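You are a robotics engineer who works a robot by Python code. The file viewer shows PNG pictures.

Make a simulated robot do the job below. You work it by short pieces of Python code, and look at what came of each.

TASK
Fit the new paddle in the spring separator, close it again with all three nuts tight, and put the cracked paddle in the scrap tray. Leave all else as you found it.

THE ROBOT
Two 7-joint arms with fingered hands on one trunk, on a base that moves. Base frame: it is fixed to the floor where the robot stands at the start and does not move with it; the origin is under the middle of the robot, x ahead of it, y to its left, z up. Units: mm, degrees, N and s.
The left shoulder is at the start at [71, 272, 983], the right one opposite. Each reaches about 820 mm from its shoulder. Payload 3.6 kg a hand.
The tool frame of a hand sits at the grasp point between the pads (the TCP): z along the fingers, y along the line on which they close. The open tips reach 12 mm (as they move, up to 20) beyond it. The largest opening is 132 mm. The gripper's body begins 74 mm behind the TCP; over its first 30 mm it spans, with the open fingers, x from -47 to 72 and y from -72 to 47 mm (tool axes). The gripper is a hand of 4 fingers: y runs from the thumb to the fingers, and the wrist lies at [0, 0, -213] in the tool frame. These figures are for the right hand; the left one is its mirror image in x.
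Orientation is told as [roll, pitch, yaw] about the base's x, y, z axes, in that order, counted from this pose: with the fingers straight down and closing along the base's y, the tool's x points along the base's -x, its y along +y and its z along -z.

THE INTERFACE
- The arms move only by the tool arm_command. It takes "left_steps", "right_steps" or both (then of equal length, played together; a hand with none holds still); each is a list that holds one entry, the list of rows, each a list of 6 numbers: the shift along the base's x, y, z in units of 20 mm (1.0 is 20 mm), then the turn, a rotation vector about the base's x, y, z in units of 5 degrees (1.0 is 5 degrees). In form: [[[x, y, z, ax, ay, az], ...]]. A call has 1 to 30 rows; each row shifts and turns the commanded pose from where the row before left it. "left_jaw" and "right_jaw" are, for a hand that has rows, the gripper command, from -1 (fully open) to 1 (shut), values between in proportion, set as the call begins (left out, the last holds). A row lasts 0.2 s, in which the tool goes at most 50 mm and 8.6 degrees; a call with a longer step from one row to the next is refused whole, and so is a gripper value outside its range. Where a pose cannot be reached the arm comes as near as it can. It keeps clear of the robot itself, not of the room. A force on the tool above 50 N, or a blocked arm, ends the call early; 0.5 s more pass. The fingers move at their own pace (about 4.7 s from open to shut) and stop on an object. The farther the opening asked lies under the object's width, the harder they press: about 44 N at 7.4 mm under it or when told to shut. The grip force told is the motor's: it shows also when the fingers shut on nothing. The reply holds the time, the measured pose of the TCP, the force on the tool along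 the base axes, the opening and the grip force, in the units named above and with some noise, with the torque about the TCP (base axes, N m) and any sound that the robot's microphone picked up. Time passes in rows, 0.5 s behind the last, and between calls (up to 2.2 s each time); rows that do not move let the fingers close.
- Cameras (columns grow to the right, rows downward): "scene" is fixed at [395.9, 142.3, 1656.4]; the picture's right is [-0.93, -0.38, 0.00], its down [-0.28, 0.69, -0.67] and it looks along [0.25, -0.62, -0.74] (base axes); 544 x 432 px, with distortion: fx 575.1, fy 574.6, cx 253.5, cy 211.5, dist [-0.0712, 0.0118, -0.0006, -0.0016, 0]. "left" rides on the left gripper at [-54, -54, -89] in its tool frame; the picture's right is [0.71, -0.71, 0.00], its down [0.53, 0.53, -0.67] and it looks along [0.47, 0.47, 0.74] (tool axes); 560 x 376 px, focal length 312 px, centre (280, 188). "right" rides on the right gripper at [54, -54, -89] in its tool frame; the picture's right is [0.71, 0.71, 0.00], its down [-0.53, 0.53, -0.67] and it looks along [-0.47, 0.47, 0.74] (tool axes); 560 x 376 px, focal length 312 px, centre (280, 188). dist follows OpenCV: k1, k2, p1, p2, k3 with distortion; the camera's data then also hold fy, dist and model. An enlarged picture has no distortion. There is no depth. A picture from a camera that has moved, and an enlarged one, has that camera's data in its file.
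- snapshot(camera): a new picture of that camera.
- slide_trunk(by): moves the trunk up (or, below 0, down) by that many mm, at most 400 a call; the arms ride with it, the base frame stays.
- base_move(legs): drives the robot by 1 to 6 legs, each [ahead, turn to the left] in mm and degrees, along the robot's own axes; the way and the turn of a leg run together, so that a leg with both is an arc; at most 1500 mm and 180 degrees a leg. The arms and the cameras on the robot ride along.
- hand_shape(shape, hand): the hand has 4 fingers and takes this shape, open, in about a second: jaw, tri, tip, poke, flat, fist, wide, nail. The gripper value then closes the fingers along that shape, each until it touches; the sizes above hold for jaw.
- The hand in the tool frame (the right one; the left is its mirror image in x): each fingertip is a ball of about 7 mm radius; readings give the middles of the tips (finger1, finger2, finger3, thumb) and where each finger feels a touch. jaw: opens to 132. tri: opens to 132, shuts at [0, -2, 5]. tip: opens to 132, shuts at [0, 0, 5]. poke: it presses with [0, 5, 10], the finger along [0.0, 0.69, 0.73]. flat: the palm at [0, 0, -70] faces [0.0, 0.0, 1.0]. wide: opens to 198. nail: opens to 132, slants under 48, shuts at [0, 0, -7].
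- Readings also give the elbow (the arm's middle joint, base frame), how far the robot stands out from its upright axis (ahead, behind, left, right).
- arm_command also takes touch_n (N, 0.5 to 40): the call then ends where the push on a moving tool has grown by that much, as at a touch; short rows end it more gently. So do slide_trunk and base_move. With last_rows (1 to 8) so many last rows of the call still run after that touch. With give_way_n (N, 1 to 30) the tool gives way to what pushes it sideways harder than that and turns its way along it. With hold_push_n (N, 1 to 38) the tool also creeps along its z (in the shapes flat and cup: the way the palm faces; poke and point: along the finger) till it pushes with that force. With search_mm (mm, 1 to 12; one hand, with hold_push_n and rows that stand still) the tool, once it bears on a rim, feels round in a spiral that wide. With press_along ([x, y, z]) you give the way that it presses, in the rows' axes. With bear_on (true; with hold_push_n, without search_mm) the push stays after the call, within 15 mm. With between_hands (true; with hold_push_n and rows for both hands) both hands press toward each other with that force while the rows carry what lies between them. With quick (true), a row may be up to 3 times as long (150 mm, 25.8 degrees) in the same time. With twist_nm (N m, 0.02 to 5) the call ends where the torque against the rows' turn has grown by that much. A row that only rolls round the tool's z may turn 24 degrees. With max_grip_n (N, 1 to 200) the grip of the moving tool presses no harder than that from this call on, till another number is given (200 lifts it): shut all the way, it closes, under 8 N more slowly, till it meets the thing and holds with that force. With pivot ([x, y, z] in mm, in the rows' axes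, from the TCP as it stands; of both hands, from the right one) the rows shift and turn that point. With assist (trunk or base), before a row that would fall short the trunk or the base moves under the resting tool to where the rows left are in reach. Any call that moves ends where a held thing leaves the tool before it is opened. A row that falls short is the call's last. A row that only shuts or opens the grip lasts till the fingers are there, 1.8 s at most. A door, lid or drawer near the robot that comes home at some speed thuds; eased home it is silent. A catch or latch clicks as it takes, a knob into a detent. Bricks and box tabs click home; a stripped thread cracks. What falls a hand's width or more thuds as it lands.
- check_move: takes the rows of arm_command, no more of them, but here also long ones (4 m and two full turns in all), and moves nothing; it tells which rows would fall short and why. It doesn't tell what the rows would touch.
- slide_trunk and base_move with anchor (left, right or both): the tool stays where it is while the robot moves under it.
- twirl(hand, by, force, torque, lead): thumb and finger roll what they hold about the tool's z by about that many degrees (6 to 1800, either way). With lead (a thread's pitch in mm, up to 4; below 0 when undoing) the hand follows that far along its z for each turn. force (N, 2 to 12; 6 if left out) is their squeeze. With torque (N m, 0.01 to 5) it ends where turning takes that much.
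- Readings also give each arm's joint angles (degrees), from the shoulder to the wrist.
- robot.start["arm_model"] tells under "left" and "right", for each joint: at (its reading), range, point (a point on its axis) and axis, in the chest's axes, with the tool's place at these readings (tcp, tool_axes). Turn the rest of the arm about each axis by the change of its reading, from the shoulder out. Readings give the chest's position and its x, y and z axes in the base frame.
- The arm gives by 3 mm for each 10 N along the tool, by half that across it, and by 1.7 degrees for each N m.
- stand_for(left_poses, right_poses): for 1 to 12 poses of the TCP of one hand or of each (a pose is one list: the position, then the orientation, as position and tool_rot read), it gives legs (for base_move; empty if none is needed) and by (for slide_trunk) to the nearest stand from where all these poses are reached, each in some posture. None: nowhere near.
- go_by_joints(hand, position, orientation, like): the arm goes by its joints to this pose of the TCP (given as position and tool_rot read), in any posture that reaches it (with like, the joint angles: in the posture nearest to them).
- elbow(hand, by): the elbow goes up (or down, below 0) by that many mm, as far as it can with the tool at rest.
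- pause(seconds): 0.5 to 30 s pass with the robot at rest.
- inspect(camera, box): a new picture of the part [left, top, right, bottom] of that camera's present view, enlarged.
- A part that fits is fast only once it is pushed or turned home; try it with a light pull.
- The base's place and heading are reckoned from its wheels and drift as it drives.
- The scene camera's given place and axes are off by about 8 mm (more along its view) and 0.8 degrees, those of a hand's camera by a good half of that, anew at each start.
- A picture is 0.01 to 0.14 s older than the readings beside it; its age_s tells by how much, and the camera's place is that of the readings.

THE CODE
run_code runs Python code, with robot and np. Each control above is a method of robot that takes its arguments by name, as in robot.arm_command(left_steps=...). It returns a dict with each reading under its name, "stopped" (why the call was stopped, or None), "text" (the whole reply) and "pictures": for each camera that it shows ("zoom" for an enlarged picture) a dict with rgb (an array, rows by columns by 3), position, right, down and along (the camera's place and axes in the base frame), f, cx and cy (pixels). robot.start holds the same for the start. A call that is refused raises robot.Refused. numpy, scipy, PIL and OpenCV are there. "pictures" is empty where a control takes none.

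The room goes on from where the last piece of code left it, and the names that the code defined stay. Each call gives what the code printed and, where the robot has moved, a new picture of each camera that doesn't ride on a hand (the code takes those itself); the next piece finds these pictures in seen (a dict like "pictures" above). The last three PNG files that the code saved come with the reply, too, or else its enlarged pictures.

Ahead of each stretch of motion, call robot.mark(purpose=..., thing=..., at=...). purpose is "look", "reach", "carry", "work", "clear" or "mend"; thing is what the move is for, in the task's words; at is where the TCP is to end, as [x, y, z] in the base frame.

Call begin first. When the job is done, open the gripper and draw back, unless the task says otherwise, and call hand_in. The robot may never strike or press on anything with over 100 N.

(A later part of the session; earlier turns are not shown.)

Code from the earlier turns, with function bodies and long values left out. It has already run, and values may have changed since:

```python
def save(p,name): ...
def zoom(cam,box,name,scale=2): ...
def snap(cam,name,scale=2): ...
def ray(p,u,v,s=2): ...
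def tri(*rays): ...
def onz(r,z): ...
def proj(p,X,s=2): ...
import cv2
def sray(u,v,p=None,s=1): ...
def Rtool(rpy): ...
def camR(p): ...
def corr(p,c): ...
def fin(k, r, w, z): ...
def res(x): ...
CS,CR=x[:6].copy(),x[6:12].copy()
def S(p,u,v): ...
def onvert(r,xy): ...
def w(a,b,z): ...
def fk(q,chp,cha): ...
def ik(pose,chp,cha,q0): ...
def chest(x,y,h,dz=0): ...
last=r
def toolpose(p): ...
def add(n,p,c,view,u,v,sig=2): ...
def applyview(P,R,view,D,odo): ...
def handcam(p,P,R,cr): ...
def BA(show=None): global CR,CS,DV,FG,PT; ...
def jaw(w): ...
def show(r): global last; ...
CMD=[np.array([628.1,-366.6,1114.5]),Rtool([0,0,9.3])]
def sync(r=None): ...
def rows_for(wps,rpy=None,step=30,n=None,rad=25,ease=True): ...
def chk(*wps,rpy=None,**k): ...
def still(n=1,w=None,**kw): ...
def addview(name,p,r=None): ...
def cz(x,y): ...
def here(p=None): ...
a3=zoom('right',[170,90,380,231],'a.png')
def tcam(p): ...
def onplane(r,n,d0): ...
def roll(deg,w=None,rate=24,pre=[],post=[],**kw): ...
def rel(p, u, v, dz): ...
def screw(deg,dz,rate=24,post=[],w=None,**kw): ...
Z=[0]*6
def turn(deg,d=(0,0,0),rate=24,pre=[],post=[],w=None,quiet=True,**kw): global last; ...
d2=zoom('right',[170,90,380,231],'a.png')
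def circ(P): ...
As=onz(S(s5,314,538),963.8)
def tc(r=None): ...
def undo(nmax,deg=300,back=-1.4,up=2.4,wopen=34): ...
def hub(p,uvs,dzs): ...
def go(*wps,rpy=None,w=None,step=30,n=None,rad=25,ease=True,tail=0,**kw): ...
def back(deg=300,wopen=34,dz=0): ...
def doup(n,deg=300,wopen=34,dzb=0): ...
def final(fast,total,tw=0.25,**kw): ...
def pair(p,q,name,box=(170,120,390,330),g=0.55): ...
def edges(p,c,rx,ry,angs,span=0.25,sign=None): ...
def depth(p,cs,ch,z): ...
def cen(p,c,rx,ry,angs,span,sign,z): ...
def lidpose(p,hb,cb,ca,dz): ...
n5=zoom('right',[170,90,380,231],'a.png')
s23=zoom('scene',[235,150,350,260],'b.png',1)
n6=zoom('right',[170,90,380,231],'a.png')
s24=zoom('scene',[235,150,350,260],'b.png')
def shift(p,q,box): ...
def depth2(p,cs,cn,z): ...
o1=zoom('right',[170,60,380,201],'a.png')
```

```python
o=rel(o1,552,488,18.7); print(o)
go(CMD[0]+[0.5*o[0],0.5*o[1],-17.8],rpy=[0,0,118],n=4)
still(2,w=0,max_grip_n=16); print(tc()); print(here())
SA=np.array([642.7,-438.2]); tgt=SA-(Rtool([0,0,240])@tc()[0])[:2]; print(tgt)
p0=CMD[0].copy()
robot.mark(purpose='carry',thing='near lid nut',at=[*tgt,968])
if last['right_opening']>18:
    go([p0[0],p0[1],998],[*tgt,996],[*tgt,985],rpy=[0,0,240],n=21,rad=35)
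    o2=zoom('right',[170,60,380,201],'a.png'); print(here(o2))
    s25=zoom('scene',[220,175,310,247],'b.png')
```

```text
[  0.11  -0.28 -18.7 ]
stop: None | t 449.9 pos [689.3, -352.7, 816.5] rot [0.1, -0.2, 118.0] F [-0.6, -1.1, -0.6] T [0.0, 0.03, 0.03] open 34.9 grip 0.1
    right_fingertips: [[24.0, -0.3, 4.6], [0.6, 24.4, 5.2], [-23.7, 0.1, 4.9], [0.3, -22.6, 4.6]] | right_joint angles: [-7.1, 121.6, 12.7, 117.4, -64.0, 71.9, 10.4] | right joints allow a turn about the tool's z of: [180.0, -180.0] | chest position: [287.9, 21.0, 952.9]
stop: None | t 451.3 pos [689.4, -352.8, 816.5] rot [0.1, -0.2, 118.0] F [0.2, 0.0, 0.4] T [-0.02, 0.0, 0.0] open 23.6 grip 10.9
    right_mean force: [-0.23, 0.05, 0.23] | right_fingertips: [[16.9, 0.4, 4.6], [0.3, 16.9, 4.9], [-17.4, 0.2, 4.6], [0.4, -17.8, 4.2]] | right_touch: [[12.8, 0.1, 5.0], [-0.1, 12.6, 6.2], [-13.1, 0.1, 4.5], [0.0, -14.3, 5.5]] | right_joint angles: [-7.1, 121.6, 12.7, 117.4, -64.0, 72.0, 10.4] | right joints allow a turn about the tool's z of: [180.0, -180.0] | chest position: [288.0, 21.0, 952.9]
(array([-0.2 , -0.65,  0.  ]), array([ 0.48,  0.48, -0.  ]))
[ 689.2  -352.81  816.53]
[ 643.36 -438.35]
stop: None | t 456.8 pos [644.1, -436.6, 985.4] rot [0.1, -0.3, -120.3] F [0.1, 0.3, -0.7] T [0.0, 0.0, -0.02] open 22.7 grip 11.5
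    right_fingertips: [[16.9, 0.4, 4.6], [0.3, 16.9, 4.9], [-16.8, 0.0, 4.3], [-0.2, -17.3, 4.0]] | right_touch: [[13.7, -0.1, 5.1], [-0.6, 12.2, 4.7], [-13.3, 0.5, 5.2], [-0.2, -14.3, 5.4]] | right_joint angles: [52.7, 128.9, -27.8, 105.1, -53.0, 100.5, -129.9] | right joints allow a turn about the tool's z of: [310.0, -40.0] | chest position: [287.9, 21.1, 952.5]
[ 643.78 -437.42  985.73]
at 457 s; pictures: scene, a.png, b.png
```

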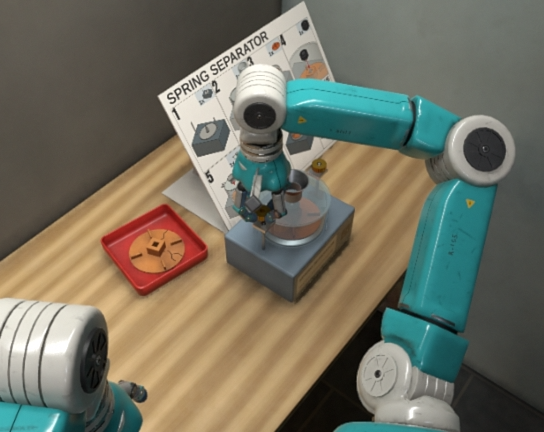

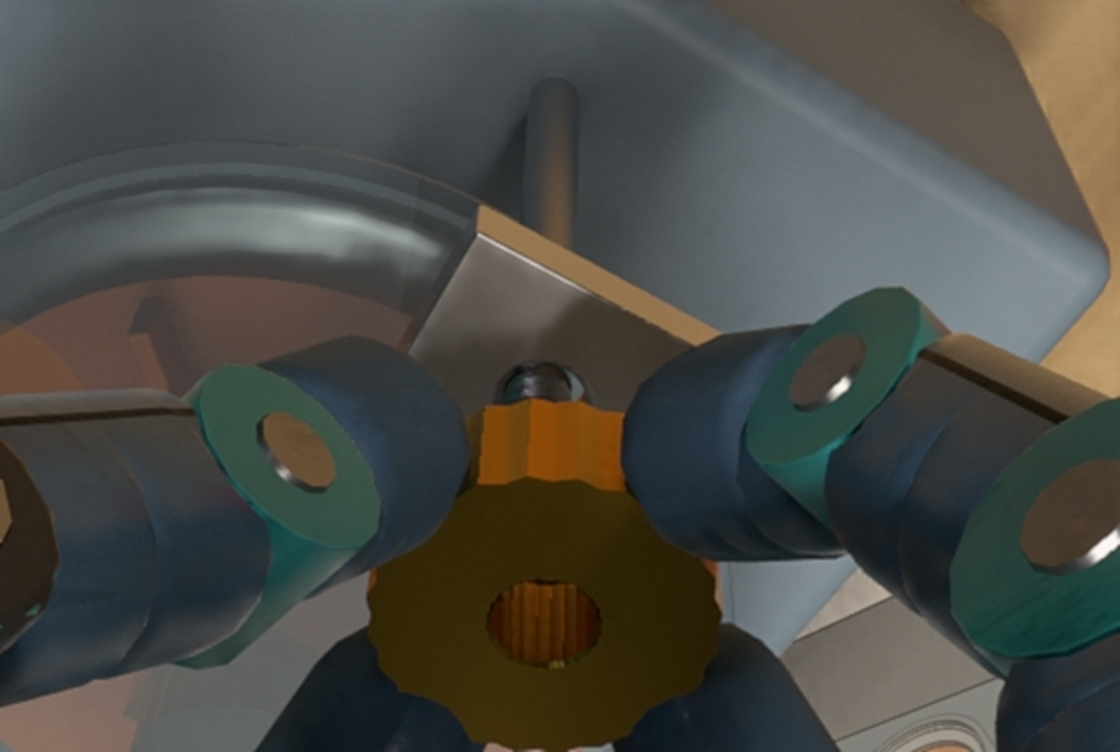

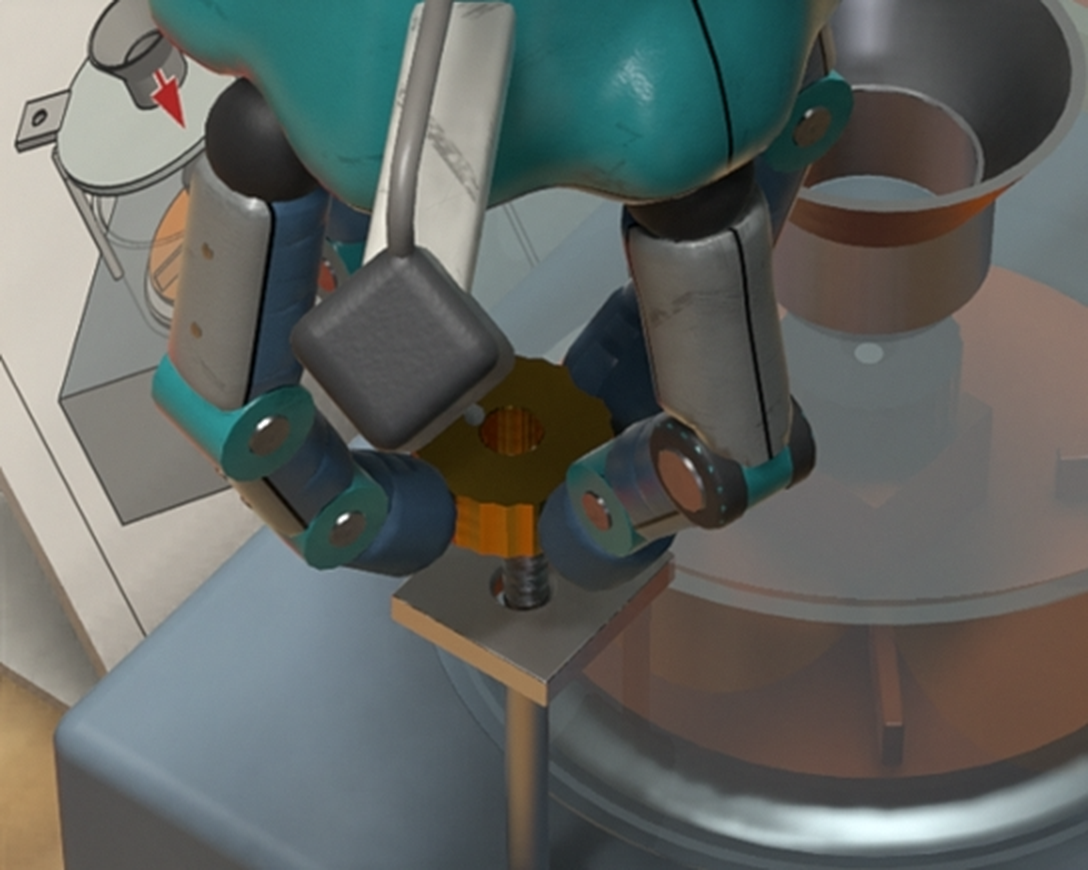

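```python
n_=onz(S(s25,512,430),983.5); sp=As; print(n_,sp)
print(rel(o2,544,623,2),rel(o2,541,391,985.5-949.2),rel(o2,554,104,985.5-884.5))
d=np.clip((sp-n_)[:2],-2.5,2.5)*0.7; print(d)
go(CMD[0]+[d[0],d[1],-2.5],n=2,ease=False)
s26=zoom('scene',[220,175,310,247],'b.png'); print(here())
```

```text
[ 643.27 -435.54  983.5 ] [ 642.5  -438.07  963.8 ]
[ 0.05 -0.23 -2.  ] [ -0.81  -1.96 -36.29] [  -1.03   -2.7  -100.99]
[-0.54 -1.75]
stop: None | t 457.7 pos [642.3, -439.7, 982.9] rot [0.0, -0.3, -120.3] F [-0.6, 0.3, 0.0] T [0.0, 0.02, -0.02] open 22.7 grip 11.3
    right_fingertips: [[16.9, 0.4, 4.6], [0.3, 16.9, 4.9], [-16.8, 0.0, 4.3], [-0.2, -17.3, 4.0]] | right_touch: [[12.8, -0.2, 4.8], [-0.7, 13.0, 4.8], [-13.3, -0.2, 5.1], [0.3, -14.0, 5.3]] | right_joint angles: [53.0, 129.2, -28.9, 105.3, -53.0, 100.0, -130.5] | right joints allow a turn about the tool's z of: [310.0, -40.0] | chest position: [287.9, 21.0, 952.5]
[ 642.24 -439.21  983.77]
at 458 s; pictures: scene, b.png
```

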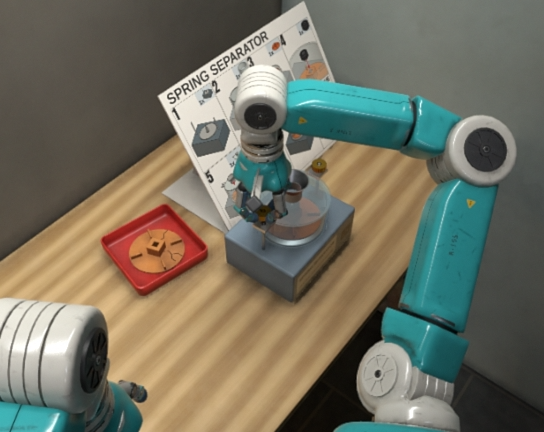

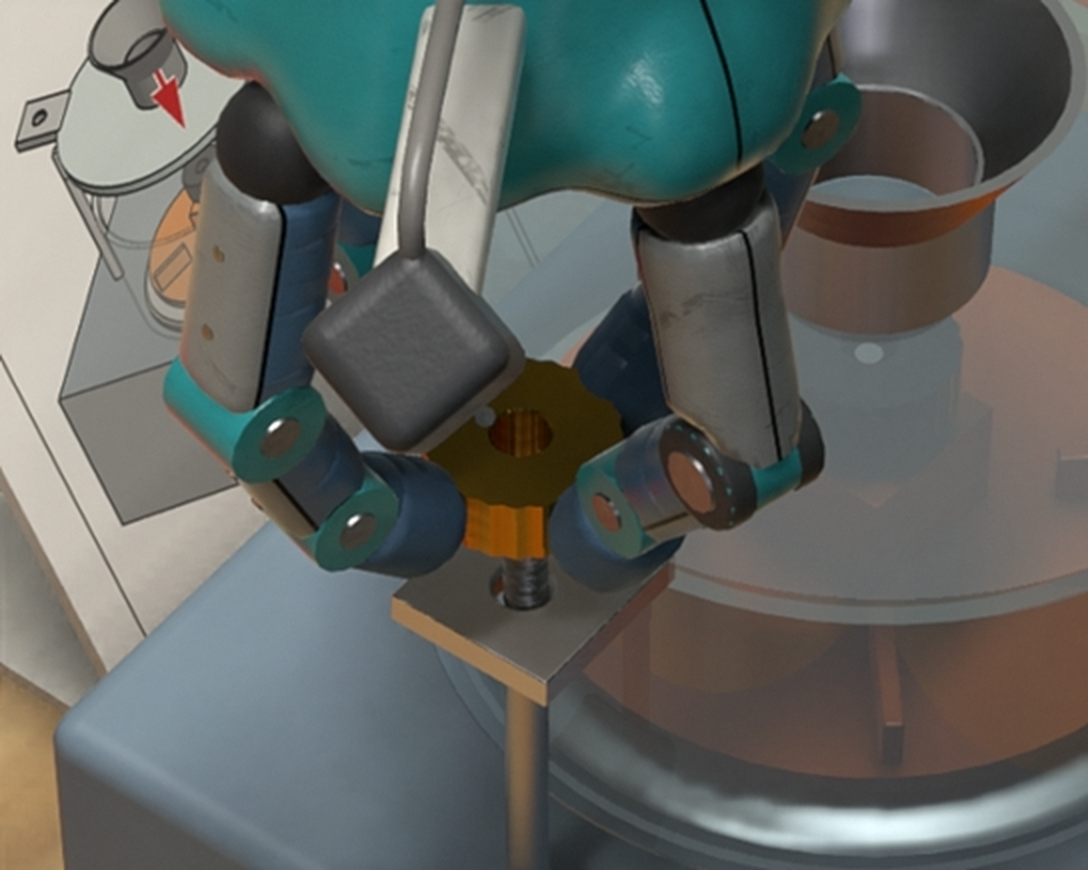

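```python
print(onz(S(s26,521,432),981.2),As)
r=go(CMD[0]+[0,0,-17.5],n=9,ease=False,touch_n=3.5)
o3=zoom('right',[170,90,380,231],'a.png',1); print(here(o3))
```

```text
[ 642.86 -437.59  981.2 ] [ 642.5  -438.07  963.8 ]
stop: stopped in row 9 (right hand): the force on the tool changed by as much as was asked; the commanded pose now lies on the row's line, as far along as the tool got | t 460.1 pos [642.4, -439.9, 968.8] rot [0.1, -0.3, -120.1] F [-2.4, 0.6, 0.7] T [0.0, -0.03, 0.03] open 23.6 grip 14.4
    right_fingertips: [[16.9, 0.4, 4.6], [0.4, 16.0, 4.7], [-16.8, 0.0, 4.3], [0.4, -16.9, 4.2]] | right_touch: [[13.2, 0.0, 5.6], [-0.2, 11.8, 5.2], [-13.1, 0.0, 3.8], [-0.4, -14.2, 4.0]] | right_joint angles: [53.7, 129.8, -31.9, 107.4, -53.2, 97.1, -130.7] | right joints allow a turn about the tool's z of: [310.0, -40.0] | chest position: [287.6, 21.1, 952.5] | stopped in row 9 (right hand): the force on the tool changed by as much as was asked; the commanded pose now lies on the row's line, as far along as the tool got
[ 642.49 -439.43  968.84]
at 460 s; pictures: scene, a.png
```

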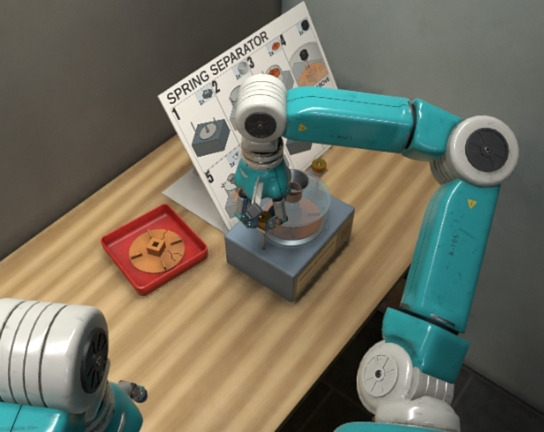

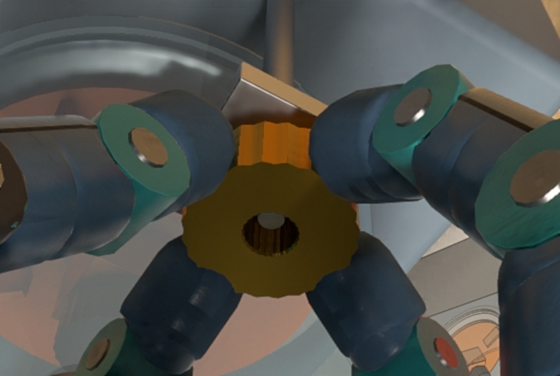

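```python
robot.mark(purpose='work',thing='near lid nut',at=[642.7,-438.3,964])
r=turn(-295,(0,0.4,-1.1),rate=20,post=[Z]*2,twist_nm=0.25)
for k in (1,2,3):
    if last['stopped']: break
    z=here()[2]; e=doup(1,deg=315,wopen=34,dzb=float(np.clip(0.5+0.6*(968.2-0.87*k-z),0,1.5)))
    if e: print(e); break
o4=zoom('right',[170,90,380,231],'a.png'); print(here(o4))
```

```text
-295 stop: None t 463.9 [643.0, -437.3, 966.8] [0.2, 0.0, -55.3] F [-0.15, 2.09, 1.63] T [0.07, -0.03, 0.01] o 24.3 g 15.8 j [88.0, 157.0] [[12.8, 0.2, 5.5], [0.1, 13.6, 5.4], [-12.8, 0.5, 4.1], [-0.6, -13.6, 3.5]] []
315 stop: None t 468.2 [643.6, -438.5, 966.6] [-0.1, -0.2, -100.2] F [0.3, 0.4, 0.8] T [0.0, 0.0, -0.01] o 33.0 g 0.0 j [106.9, -144.0] None []
-315 stop: None t 472.6 [643.4, -439.2, 965.3] [0.0, 0.0, -55.0] F [-0.88, 1.24, -0.27] T [0.0, 0.0, 0.03] o 22.0 g 15.7 j [88.1, 157.1] [[14.5, -0.3, 5.7], [0.6, 14.0, 4.4], [-11.8, 0.0, 5.8], [-0.3, -12.9, 5.3]] []
315 stop: None t 476.7 [641.7, -439.6, 967.0] [0.3, -0.2, -100.0] F [0.0, -0.5, 0.2] T [-0.01, -0.03, 0.01] o 34.4 g 0.0 j [106.0, -144.5] None []
-315 stop: None t 481.1 [644.1, -438.7, 966.1] [-0.1, -0.2, -55.4] F [0.08, 0.93, 0.49] T [-0.01, 0.03, -0.01] o 23.7 g 16.5 j [88.8, 158.2] [[13.4, -0.3, 4.0], [0.4, 13.2, 4.8], [-12.4, -0.1, 4.2], [0.2, -12.8, 5.3]] []
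315 stop: None t 485.4 [643.5, -440.2, 965.0] [-0.1, -0.4, -100.0] F [0.1, -0.7, -0.4] T [0.01, -0.02, 0.03] o 34.3 g 0.0 j [106.8, -144.0] None []
-315 stop: None t 489.9 [643.4, -439.5, 963.2] [-0.1, -0.1, -55.3] F [0.06, 1.25, 0.02] T [0.03, -0.02, 0.02] o 22.3 g 16.1 j [89.6, 158.8] [[14.1, -0.5, 4.8], [-0.5, 13.4, 4.8], [-11.2, 0.3, 5.7], [0.1, -13.8, 4.6]] []
[ 643.8  -439.4   963.19]
at 491 s; pictures: scene, a.png
```

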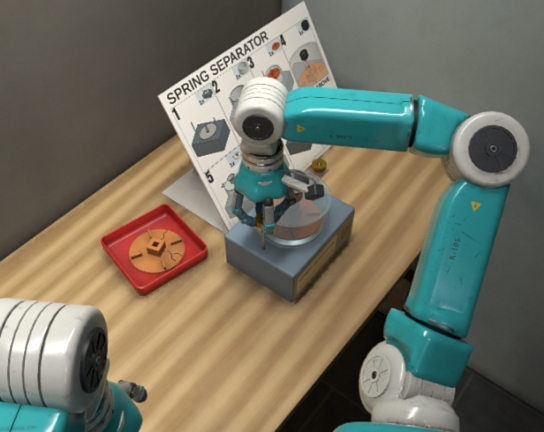

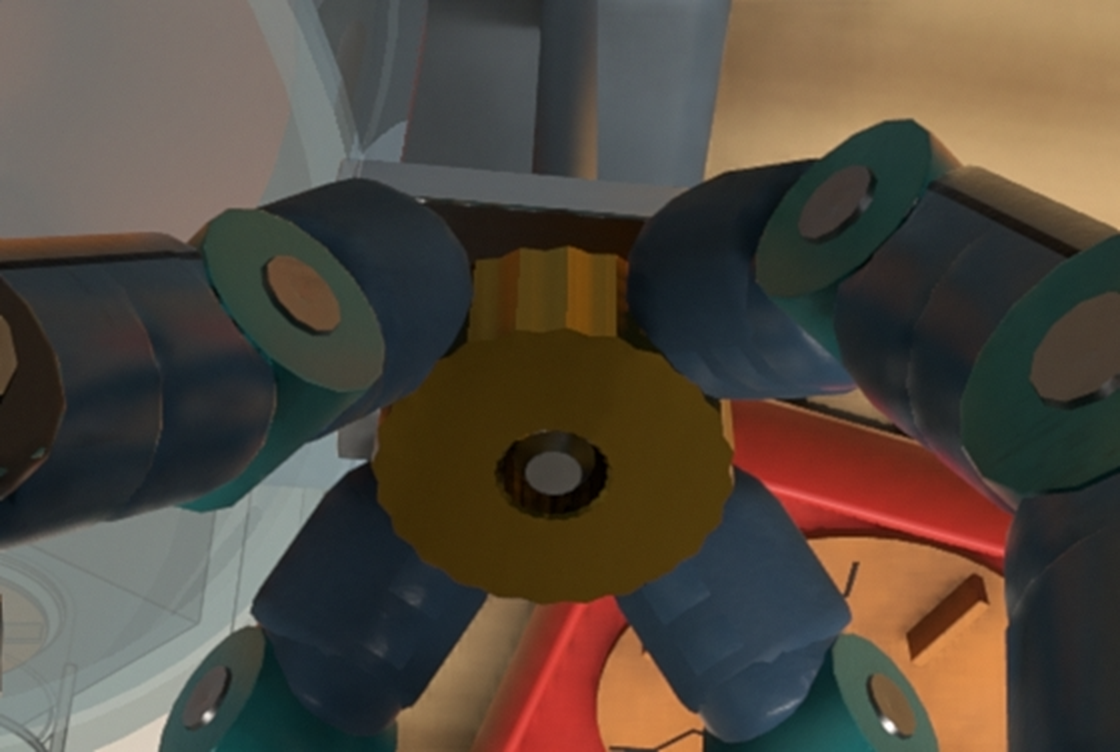

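```python
r=back(315,34,1.3)
if not r['stopped']: r=final(180,315,tw=0.28,max_grip_n=30)
o5=zoom('right',[170,90,380,231],'a.png'); print(toolpose(o5)[0])
s27=zoom('scene',[235,150,350,260],'b.png')
```

```text
315 stop: None t 495.4 [643.6, -439.4, 964.3] [-0.2, -0.3, -100.2] F [0.9, -0.6, 0.1] T [0.0, 0.01, 0.02] o 34.1 g 0.1 j [106.4, -144.2] None []
-135 stop: None t 503.9 [643.1, -437.8, 963.4] [-0.2, 0.2, -55.2] F [-0.98, 3.23, 0.3] T [0.04, -0.03, 0.23] o 24.3 g 29.6 j [90.4, 159.4] [[13.7, -0.2, 4.7], [-0.2, 12.2, 4.9], [-12.4, 0.2, 4.1], [-0.4, -13.4, 3.4]] []
[ 643.06 -437.67  963.36]
at 504 s; pictures: scene, a.png, b.png
```

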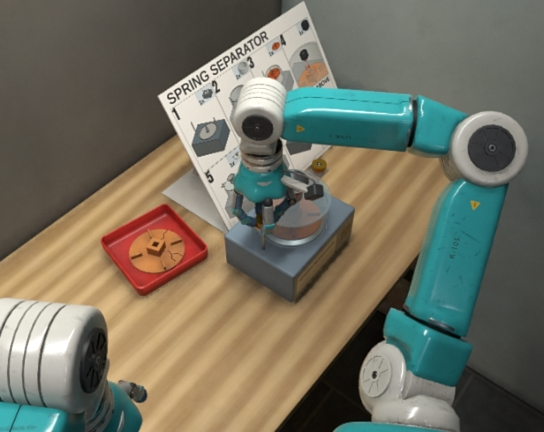

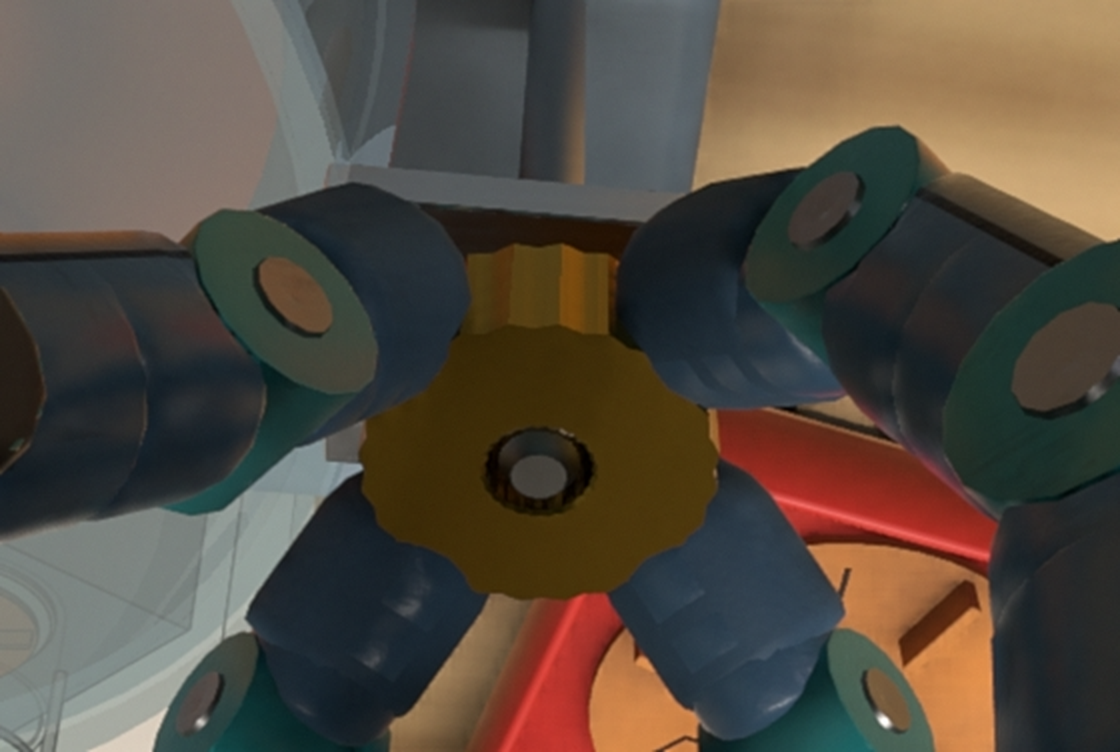

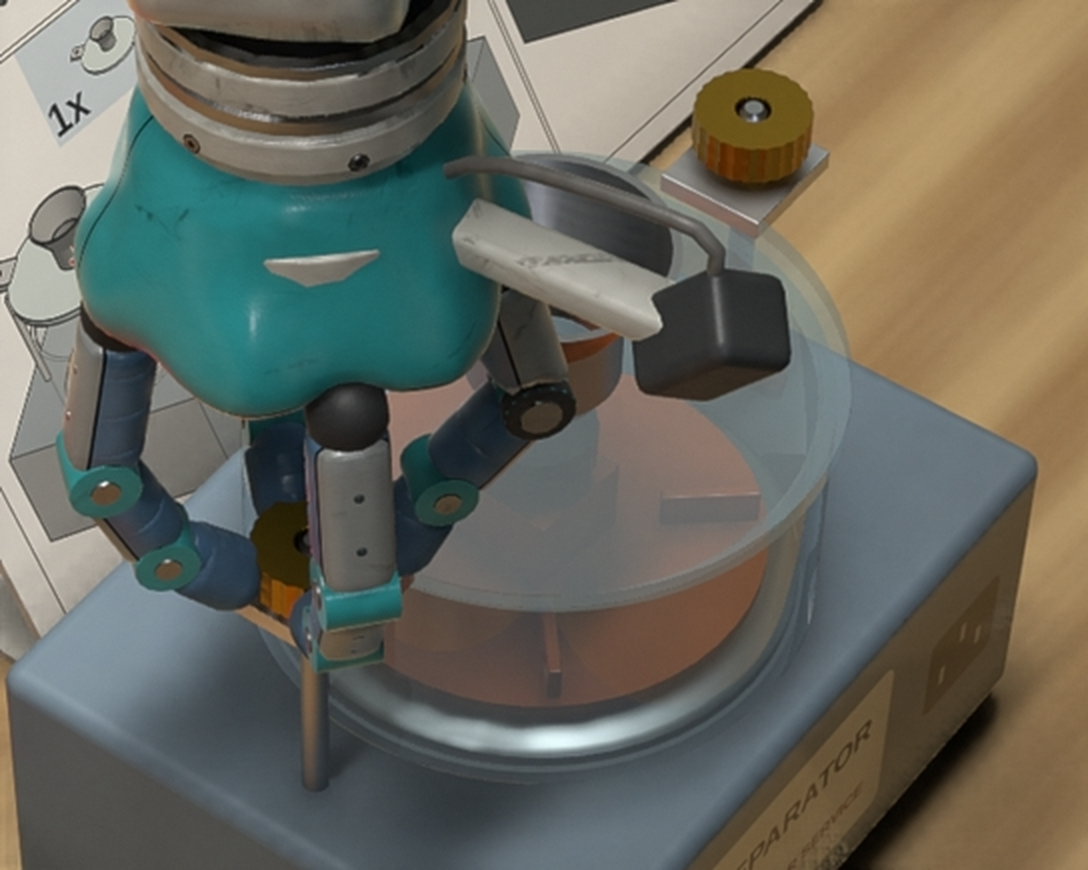

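```python
r=turn(-11,(0,0,0),rate=2.2,post=[Z]*2,twist_nm=0.2)
o6=zoom('right',[170,90,380,231],'a.png',1)
print(depth2(a3,(538,477),(538,473),0.5),depth2(o5,(539,477),(539,471),0.7))
pair(o5,o6,'a.png')
```

```text
-11 stop: None t 505.8 [643.4, -437.9, 963.5] [0.0, -0.2, -65.9] F [1.98, 3.97, 0.07] T [0.04, -0.01, 0.25] o 23.9 g 29.3 j [88.8, 169.1] [[13.5, 0.1, 4.8], [-1.4, 11.8, 5.2], [-12.2, -2.1, 3.6], [1.4, -14.5, 3.9]] []
(np.float64(-0.611), np.float64(2.08), np.float64(3.95)) (np.float64(-0.698), np.float64(2.07), np.float64(4.05))
at 506 s; pictures: scene, a.png
```

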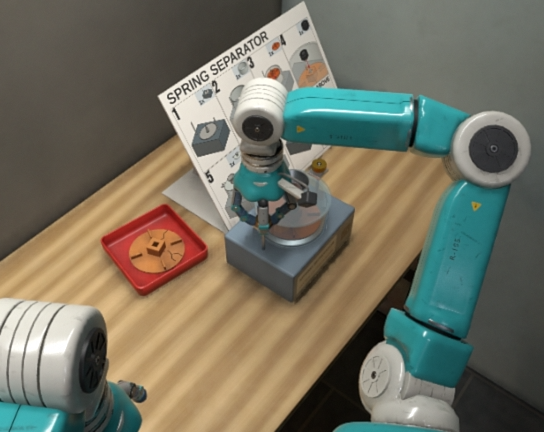

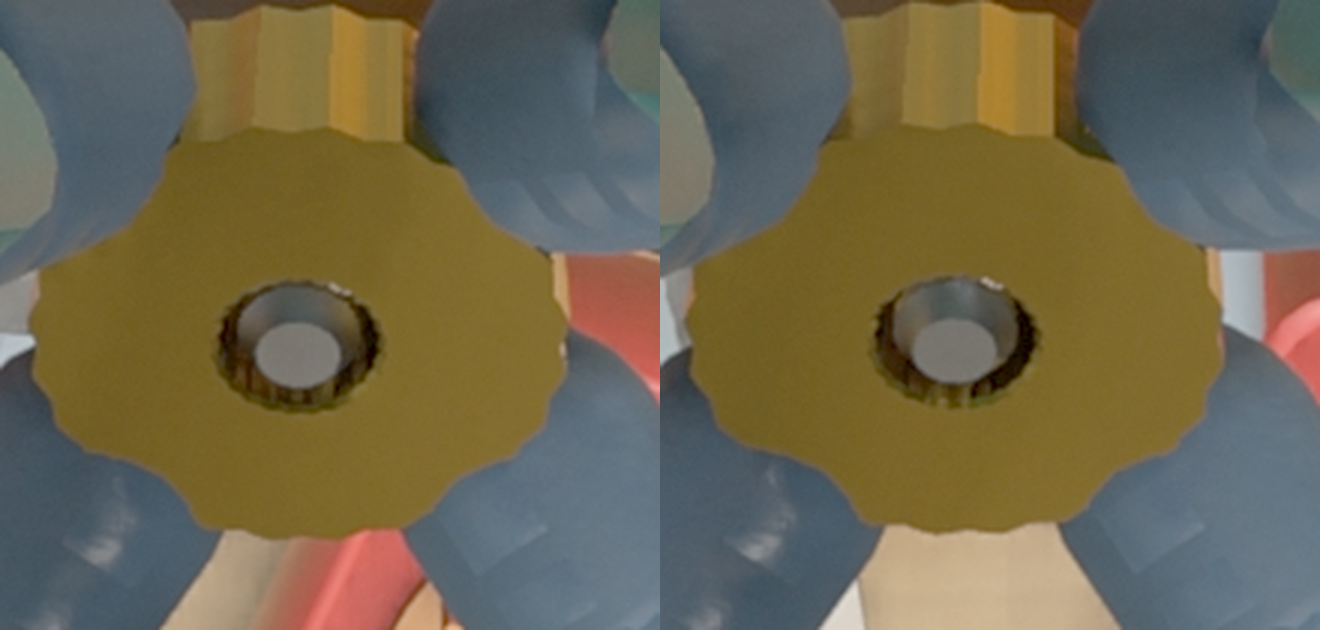

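```python
robot.mark(purpose='clear',thing='near lid nut',at=[643,-438,964])
still(1,w=35); here(); CMD[1]=Rtool(last['right_tool_rot'])
robot.mark(purpose='reach',thing='far lid nut',at=[600.4,-592.2,964])
go([643,-438.2,1016],[600.4,-592.2,1016],[600.4,-592.2,982],rpy=[0,0,35],n=17,rad=25)
p1=zoom('right',[170,60,380,201],'a.png'); print(here(p1))
```

```text
stop: None | t 507.9 pos [643.9, -438.3, 963.3] rot [-0.1, -0.3, -65.8] F [-0.1, -0.3, -0.4] T [-0.01, 0.0, 0.0] open 34.5 grip 0.1
    right_mean force: [0.9, 0.67, 0.36] | right_fingertips: [[23.2, -0.3, 5.1], [0.3, 21.9, 4.6], [-22.7, 0.3, 5.1], [-0.3, -23.8, 4.7]] | right_joint angles: [42.5, 137.4, -29.4, 107.5, -47.2, 88.9, 169.0] | right joints allow a turn about the tool's z of: [10.0, -350.0] | chest position: [288.1, 21.7, 952.7]
stop: None | t 511.8 pos [600.2, -593.3, 982.9] rot [0.3, 0.2, 34.7] F [-0.2, -0.1, 0.2] T [-0.01, 0.02, 0.01] open 35.6 grip 0.1
    right_fingertips: [[23.5, 0.5, 5.3], [0.0, 23.4, 4.7], [-24.0, -0.6, 5.5], [-0.6, -23.9, 5.3]] | right_joint angles: [68.5, 133.8, -55.9, 86.1, -61.2, 104.0, 44.6] | right joints allow a turn about the tool's z of: [140.0, -220.0] | chest position: [288.1, 21.6, 953.0]
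[ 599.81 -592.9   982.74]
at 512 s; pictures: scene, a.png
```

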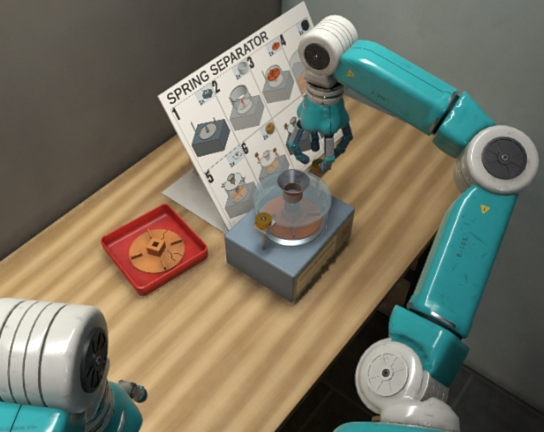

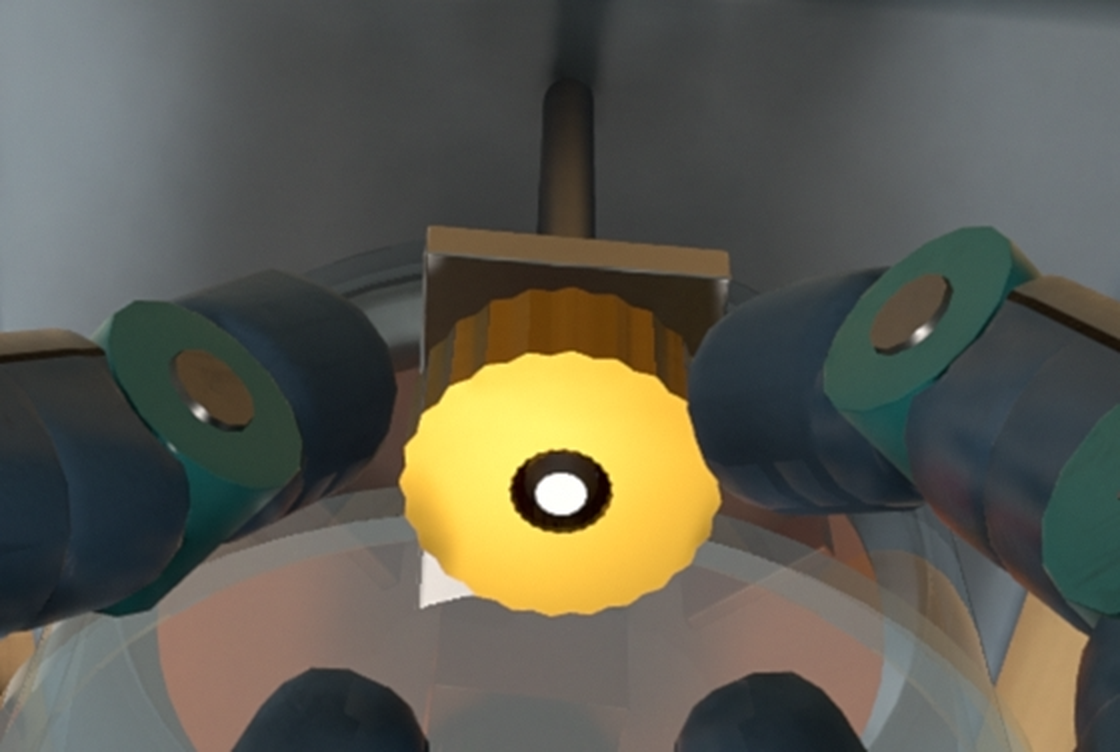

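```python
o=rel(p1,561,494,19); print(o)
go(CMD[0]+[0.4*o[0],0.4*o[1],-18.5],n=4)
still(2,w=0,max_grip_n=30); print(tc())
robot.mark(purpose='work',thing='far lid nut',at=[600.4,-592.2,964])
p2=zoom('right',[170,90,380,231],'a.png',1)
r=turn(-22,(0,0,0),rate=2.8,twist_nm=0.36)
p3=zoom('right',[170,90,380,231],'a.png',1)
pair(p2,p3,'a.png',g=1.3)
```

```text
[ -0.93   0.77 -18.99]
stop: None | t 512.8 pos [598.4, -594.0, 965.3] rot [0.4, 0.1, 34.4] F [-0.3, -0.7, -0.5] T [-0.01, 0.02, -0.01] open 35.6 grip 0.0
    right_fingertips: [[23.5, 0.5, 5.3], [0.0, 23.4, 4.7], [-24.0, -0.6, 5.5], [-0.6, -23.9, 5.3]] | right_joint angles: [68.8, 134.9, -59.5, 88.8, -60.6, 100.3, 44.7] | right joints allow a turn about the tool's z of: [140.0, -220.0] | chest position: [288.0, 21.7, 953.0]
stop: None | t 514.4 pos [601.0, -593.4, 963.9] rot [0.4, 0.1, 34.3] F [1.1, 0.8, 0.0] T [0.02, -0.04, -0.08] open 22.9 grip 30.4
    right_mean force: [0.3, 0.5, 0.07] | right_fingertips: [[16.3, -0.1, 3.7], [-0.4, 16.6, 5.4], [-15.8, 0.2, 4.1], [0.0, -16.5, 4.3]] | right_touch: [[12.8, 0.3, 4.4], [0.5, 14.1, 5.6], [-13.5, -0.3, 4.1], [-0.4, -11.7, 3.5]] | right_joint angles: [68.8, 134.9, -59.7, 88.9, -60.5, 100.1, 44.8] | right joints allow a turn about the tool's z of: [140.0, -220.0] | chest position: [288.3, 21.6, 952.9]
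(array([-0.05,  0.62,  0.  ]), array([-0.31,  0.54,  0.  ]))
-22 stop: None t 516.4 [600.7, -593.4, 963.8] [0.0, 0.2, 12.9] F [1.8, 2.0, 0.1] T [0.02, 0.0, 0.15] o 22.9 g 30.4 j [98.6, 65.5] [[12.9, -0.2, 3.8], [0.4, 14.3, 5.2], [-13.6, -0.2, 4.1], [0.6, -11.4, 4.0]] []
at 516 s; pictures: scene, a.png
```

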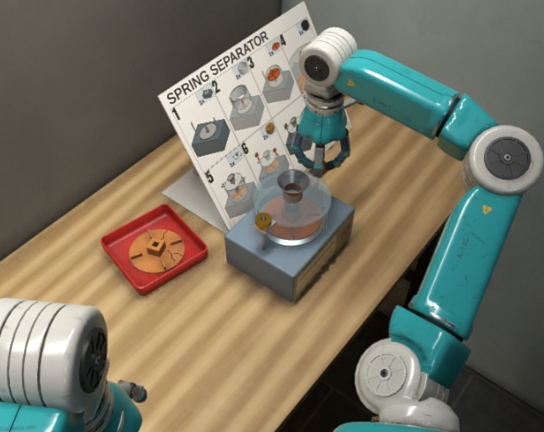

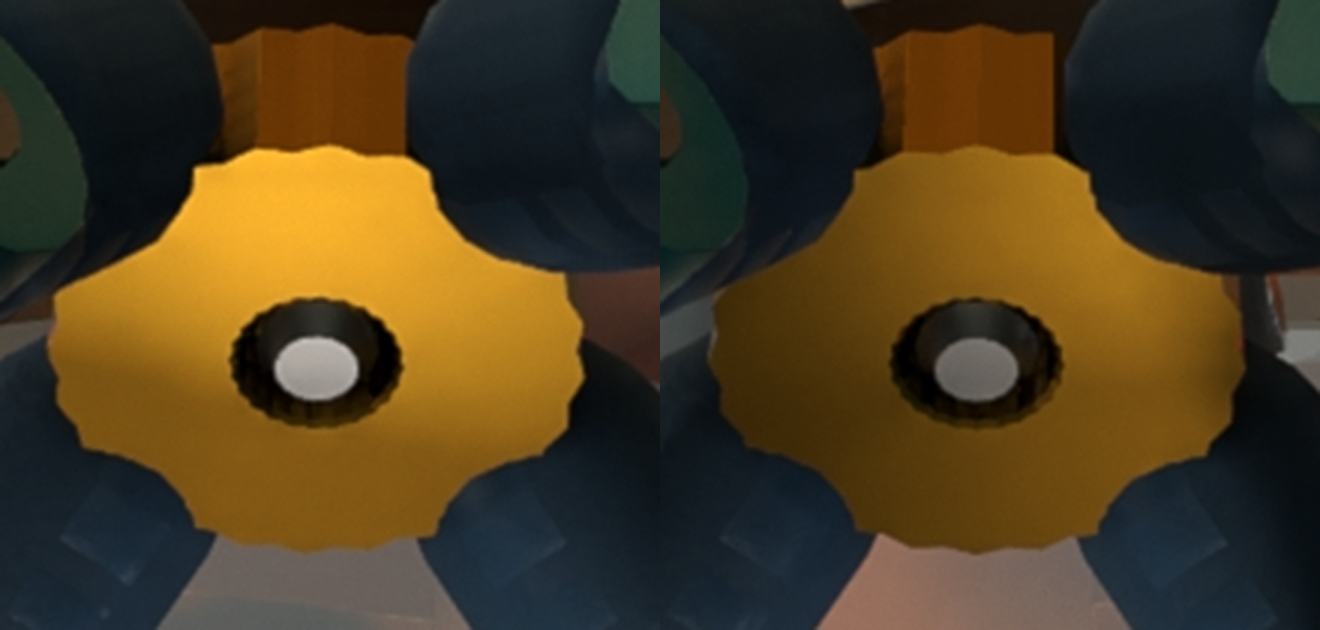

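```python
r=turn(-24,(0,0,0),rate=2.8,twist_nm=0.2)
p4=zoom('right',[170,90,380,231],'a.png',1)
pair(p3,p4,'a.png',g=1)
```

```text
-24 stop: None t 518.5 [600.8, -593.3, 963.8] [0.1, 0.3, -11.2] F [-2.2, 0.9, -0.2] T [0.0, -0.01, 0.21] o 22.9 g 30.1 j [97.4, 88.7] [[13.3, -0.1, 4.6], [-0.3, 14.3, 5.0], [-13.0, -0.4, 3.8], [-0.3, -12.2, 3.6]] []
at 519 s; pictures: scene, a.png
```

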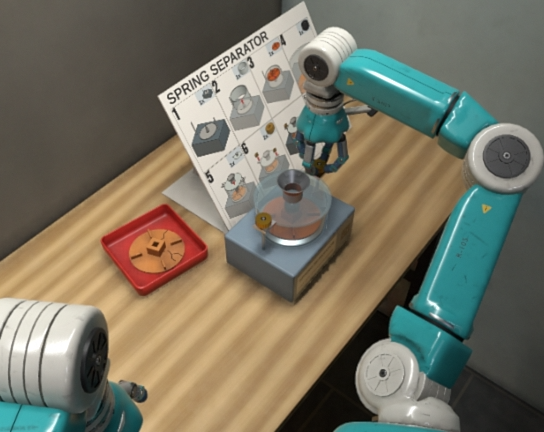

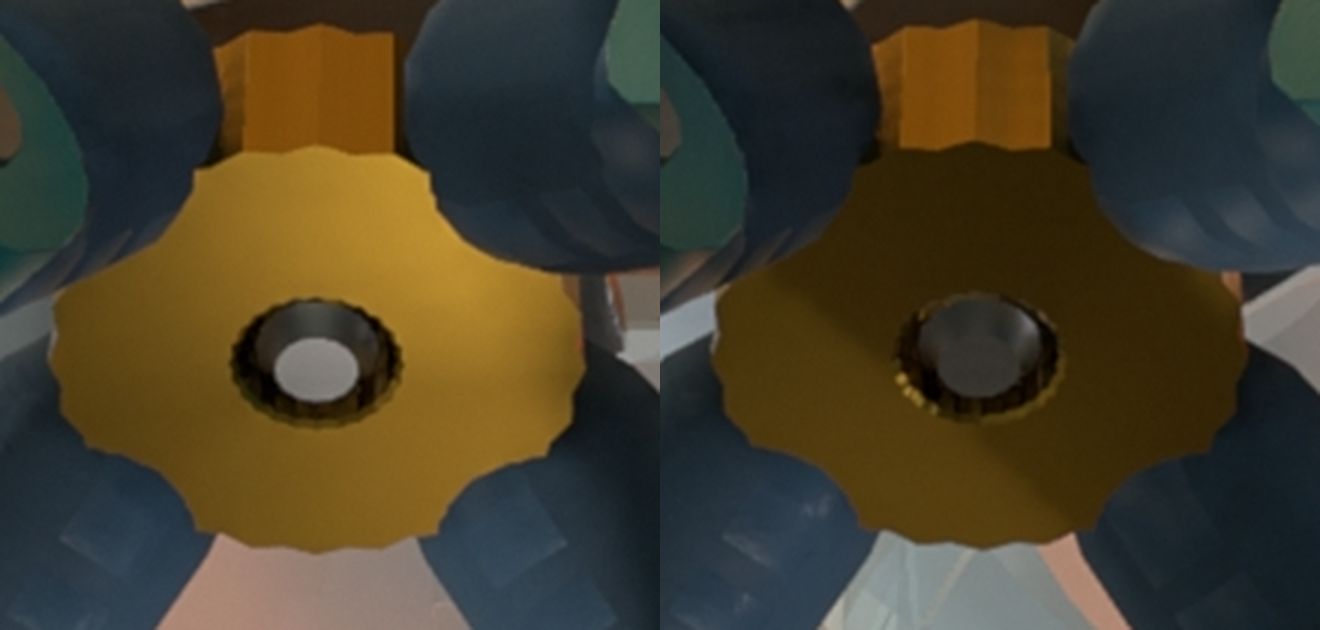

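```python
r=turn(-20,(0,0,0),rate=2.9,twist_nm=0.2)
p5=zoom('right',[170,90,380,231],'a.png',1)
pair(p4,p5,'a.png',g=1)
```

```text
-20 stop: None t 520.3 [600.5, -593.3, 963.8] [0.0, 0.2, -31.1] F [-0.9, 1.9, -0.4] T [0.02, -0.06, 0.33] o 22.9 g 30.6 j [95.1, 107.2] [[12.7, -0.3, 3.8], [0.3, 14.1, 5.6], [-13.1, 0.2, 4.4], [0.1, -12.4, 4.5]] []
at 520 s; pictures: scene, a.png
```

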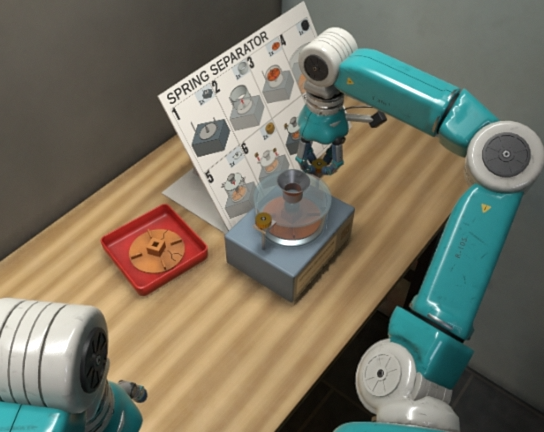

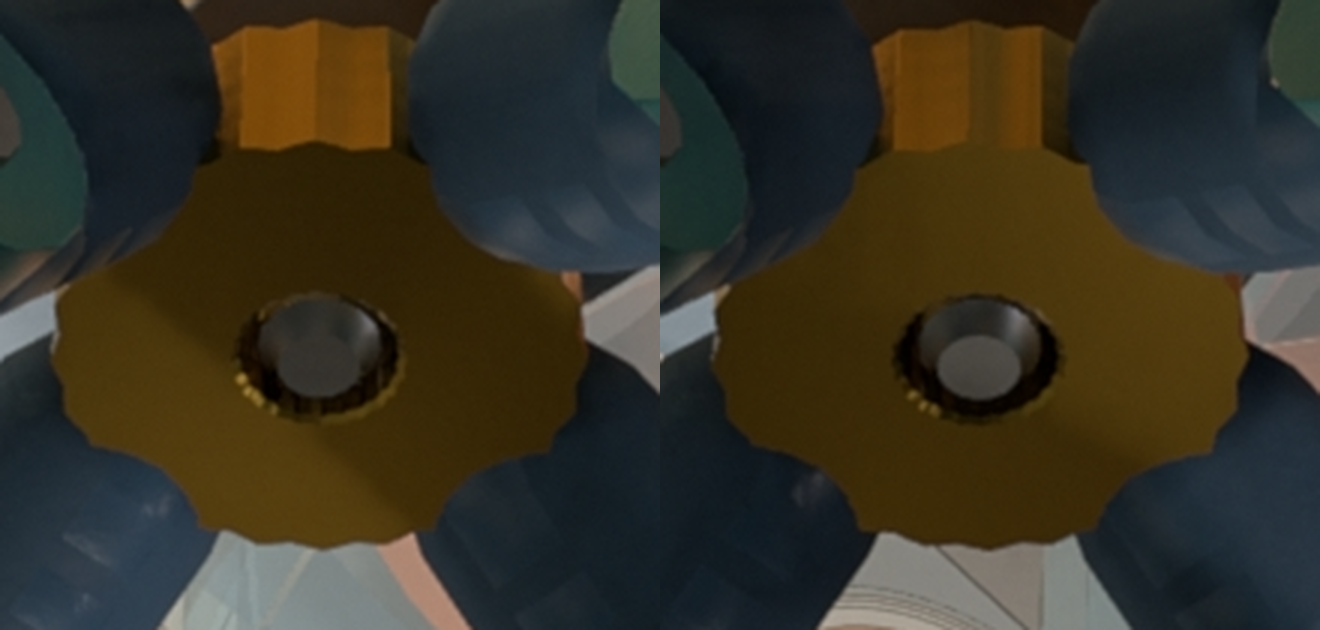

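```python
here(); CMD[1]=Rtool(last['right_tool_rot'])
robot.mark(purpose='clear',thing='far lid nut',at=[500,-600,1070])
rows,Pe,Rt=rows_for([CMD[0]+[0,0,36]],n=3,ease=False)
r=show(robot.arm_command(right_steps=[[Z]+rows],right_jaw=jaw(35))); CMD[0]=Pe
go([600,-593,1050],[500,-600,1070],n=14,rad=30,w=132,tail=2)
q1=zoom('scene',[215,150,365,310],'a.png')
q2=zoom('scene',[90,190,240,310],'b.png')
q3=zoom('scene',[245,155,340,255],'c.png')
```

```text
stop: None | t 522.4 pos [599.7, -593.9, 1000.5] rot [0.0, 0.3, -31.6] F [-0.3, 1.3, 0.0] T [0.04, 0.03, -0.01] open 33.8 grip 0.1
    right_fingertips: [[23.9, -0.3, 4.8], [0.1, 23.7, 4.6], [-24.0, 0.2, 5.2], [-0.4, -24.7, 6.9]] | right_joint angles: [57.8, 136.2, -49.7, 82.8, -56.3, 102.7, 107.5] | right joints allow a turn about the tool's z of: [70.0, -280.0] | chest position: [288.0, 21.7, 953.2]
Traceback (most recent call last):
  File "code98", line 5, in <module>
    go([600,-593,1050],[500,-600,1070],n=14,rad=30,w=132,tail=2)
    ~~^^^^^^^^^^^^^^^^^^^^^^^^^^^^^^^^^^^^^^^^^^^^^^^^^^^^^^^^^^
  File "code66", line 4, in go
    if 'every row is in reach' not in c: raise RuntimeError(c)
                                         ^^^^^^^^^^^^^^^^^^^^^
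RuntimeError: right hand would fall short: row 14 (row 14: joint 2, 6 at its end (1 is at the shoulder); short by 7.0 mm and 0.0 degrees; another posture of the arm reaches the last pose; with assist the robot looks for a place from which the rows are in reach)
right fingertips at the last pose, as now bent (base frame): [[479.0, -587.0, 1066.0], [512.0, -579.0, 1066.0], [520.0, -612.0, 1066.0], [487.0, -620.0, 1065.0]]
at 522 s; pictures: scene
```

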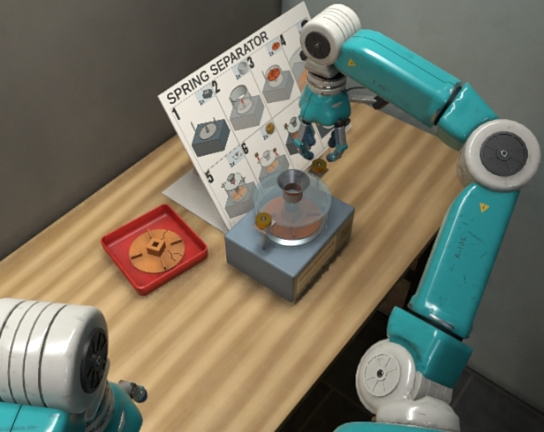

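```python
robot.mark(purpose='clear',thing='spring separator',at=[515,-655,1035])
go([597,-596,1028],[515,-655,1035],n=14,rad=25,w=132,tail=2)
q1=zoom('scene',[215,150,365,310],'a.png')
q2=zoom('scene',[90,190,240,310],'b.png',1)
q3=zoom('scene',[245,155,340,255],'c.png')
```

```text
stop: None | t 525.6 pos [515.7, -655.4, 1035.1] rot [0.0, 0.3, -31.6] F [0.5, 1.3, 0.0] T [0.0, 0.0, 0.0] open 131.8 grip 0.1
    right_mean force: [-0.03, 0.44, -0.03] | right_fingertips: [[72.4, 0.3, 4.9], [0.6, 73.2, 5.1], [-74.1, 0.1, 5.4], [-0.4, -73.1, 4.3]] | right_joint angles: [61.4, 143.0, -58.0, 71.5, -57.7, 108.6, 89.3] | right joints allow a turn about the tool's z of: [80.0, -260.0] | chest position: [288.0, 21.6, 953.2]
at 526 s; pictures: scene, a.png, b.png, c.png
```

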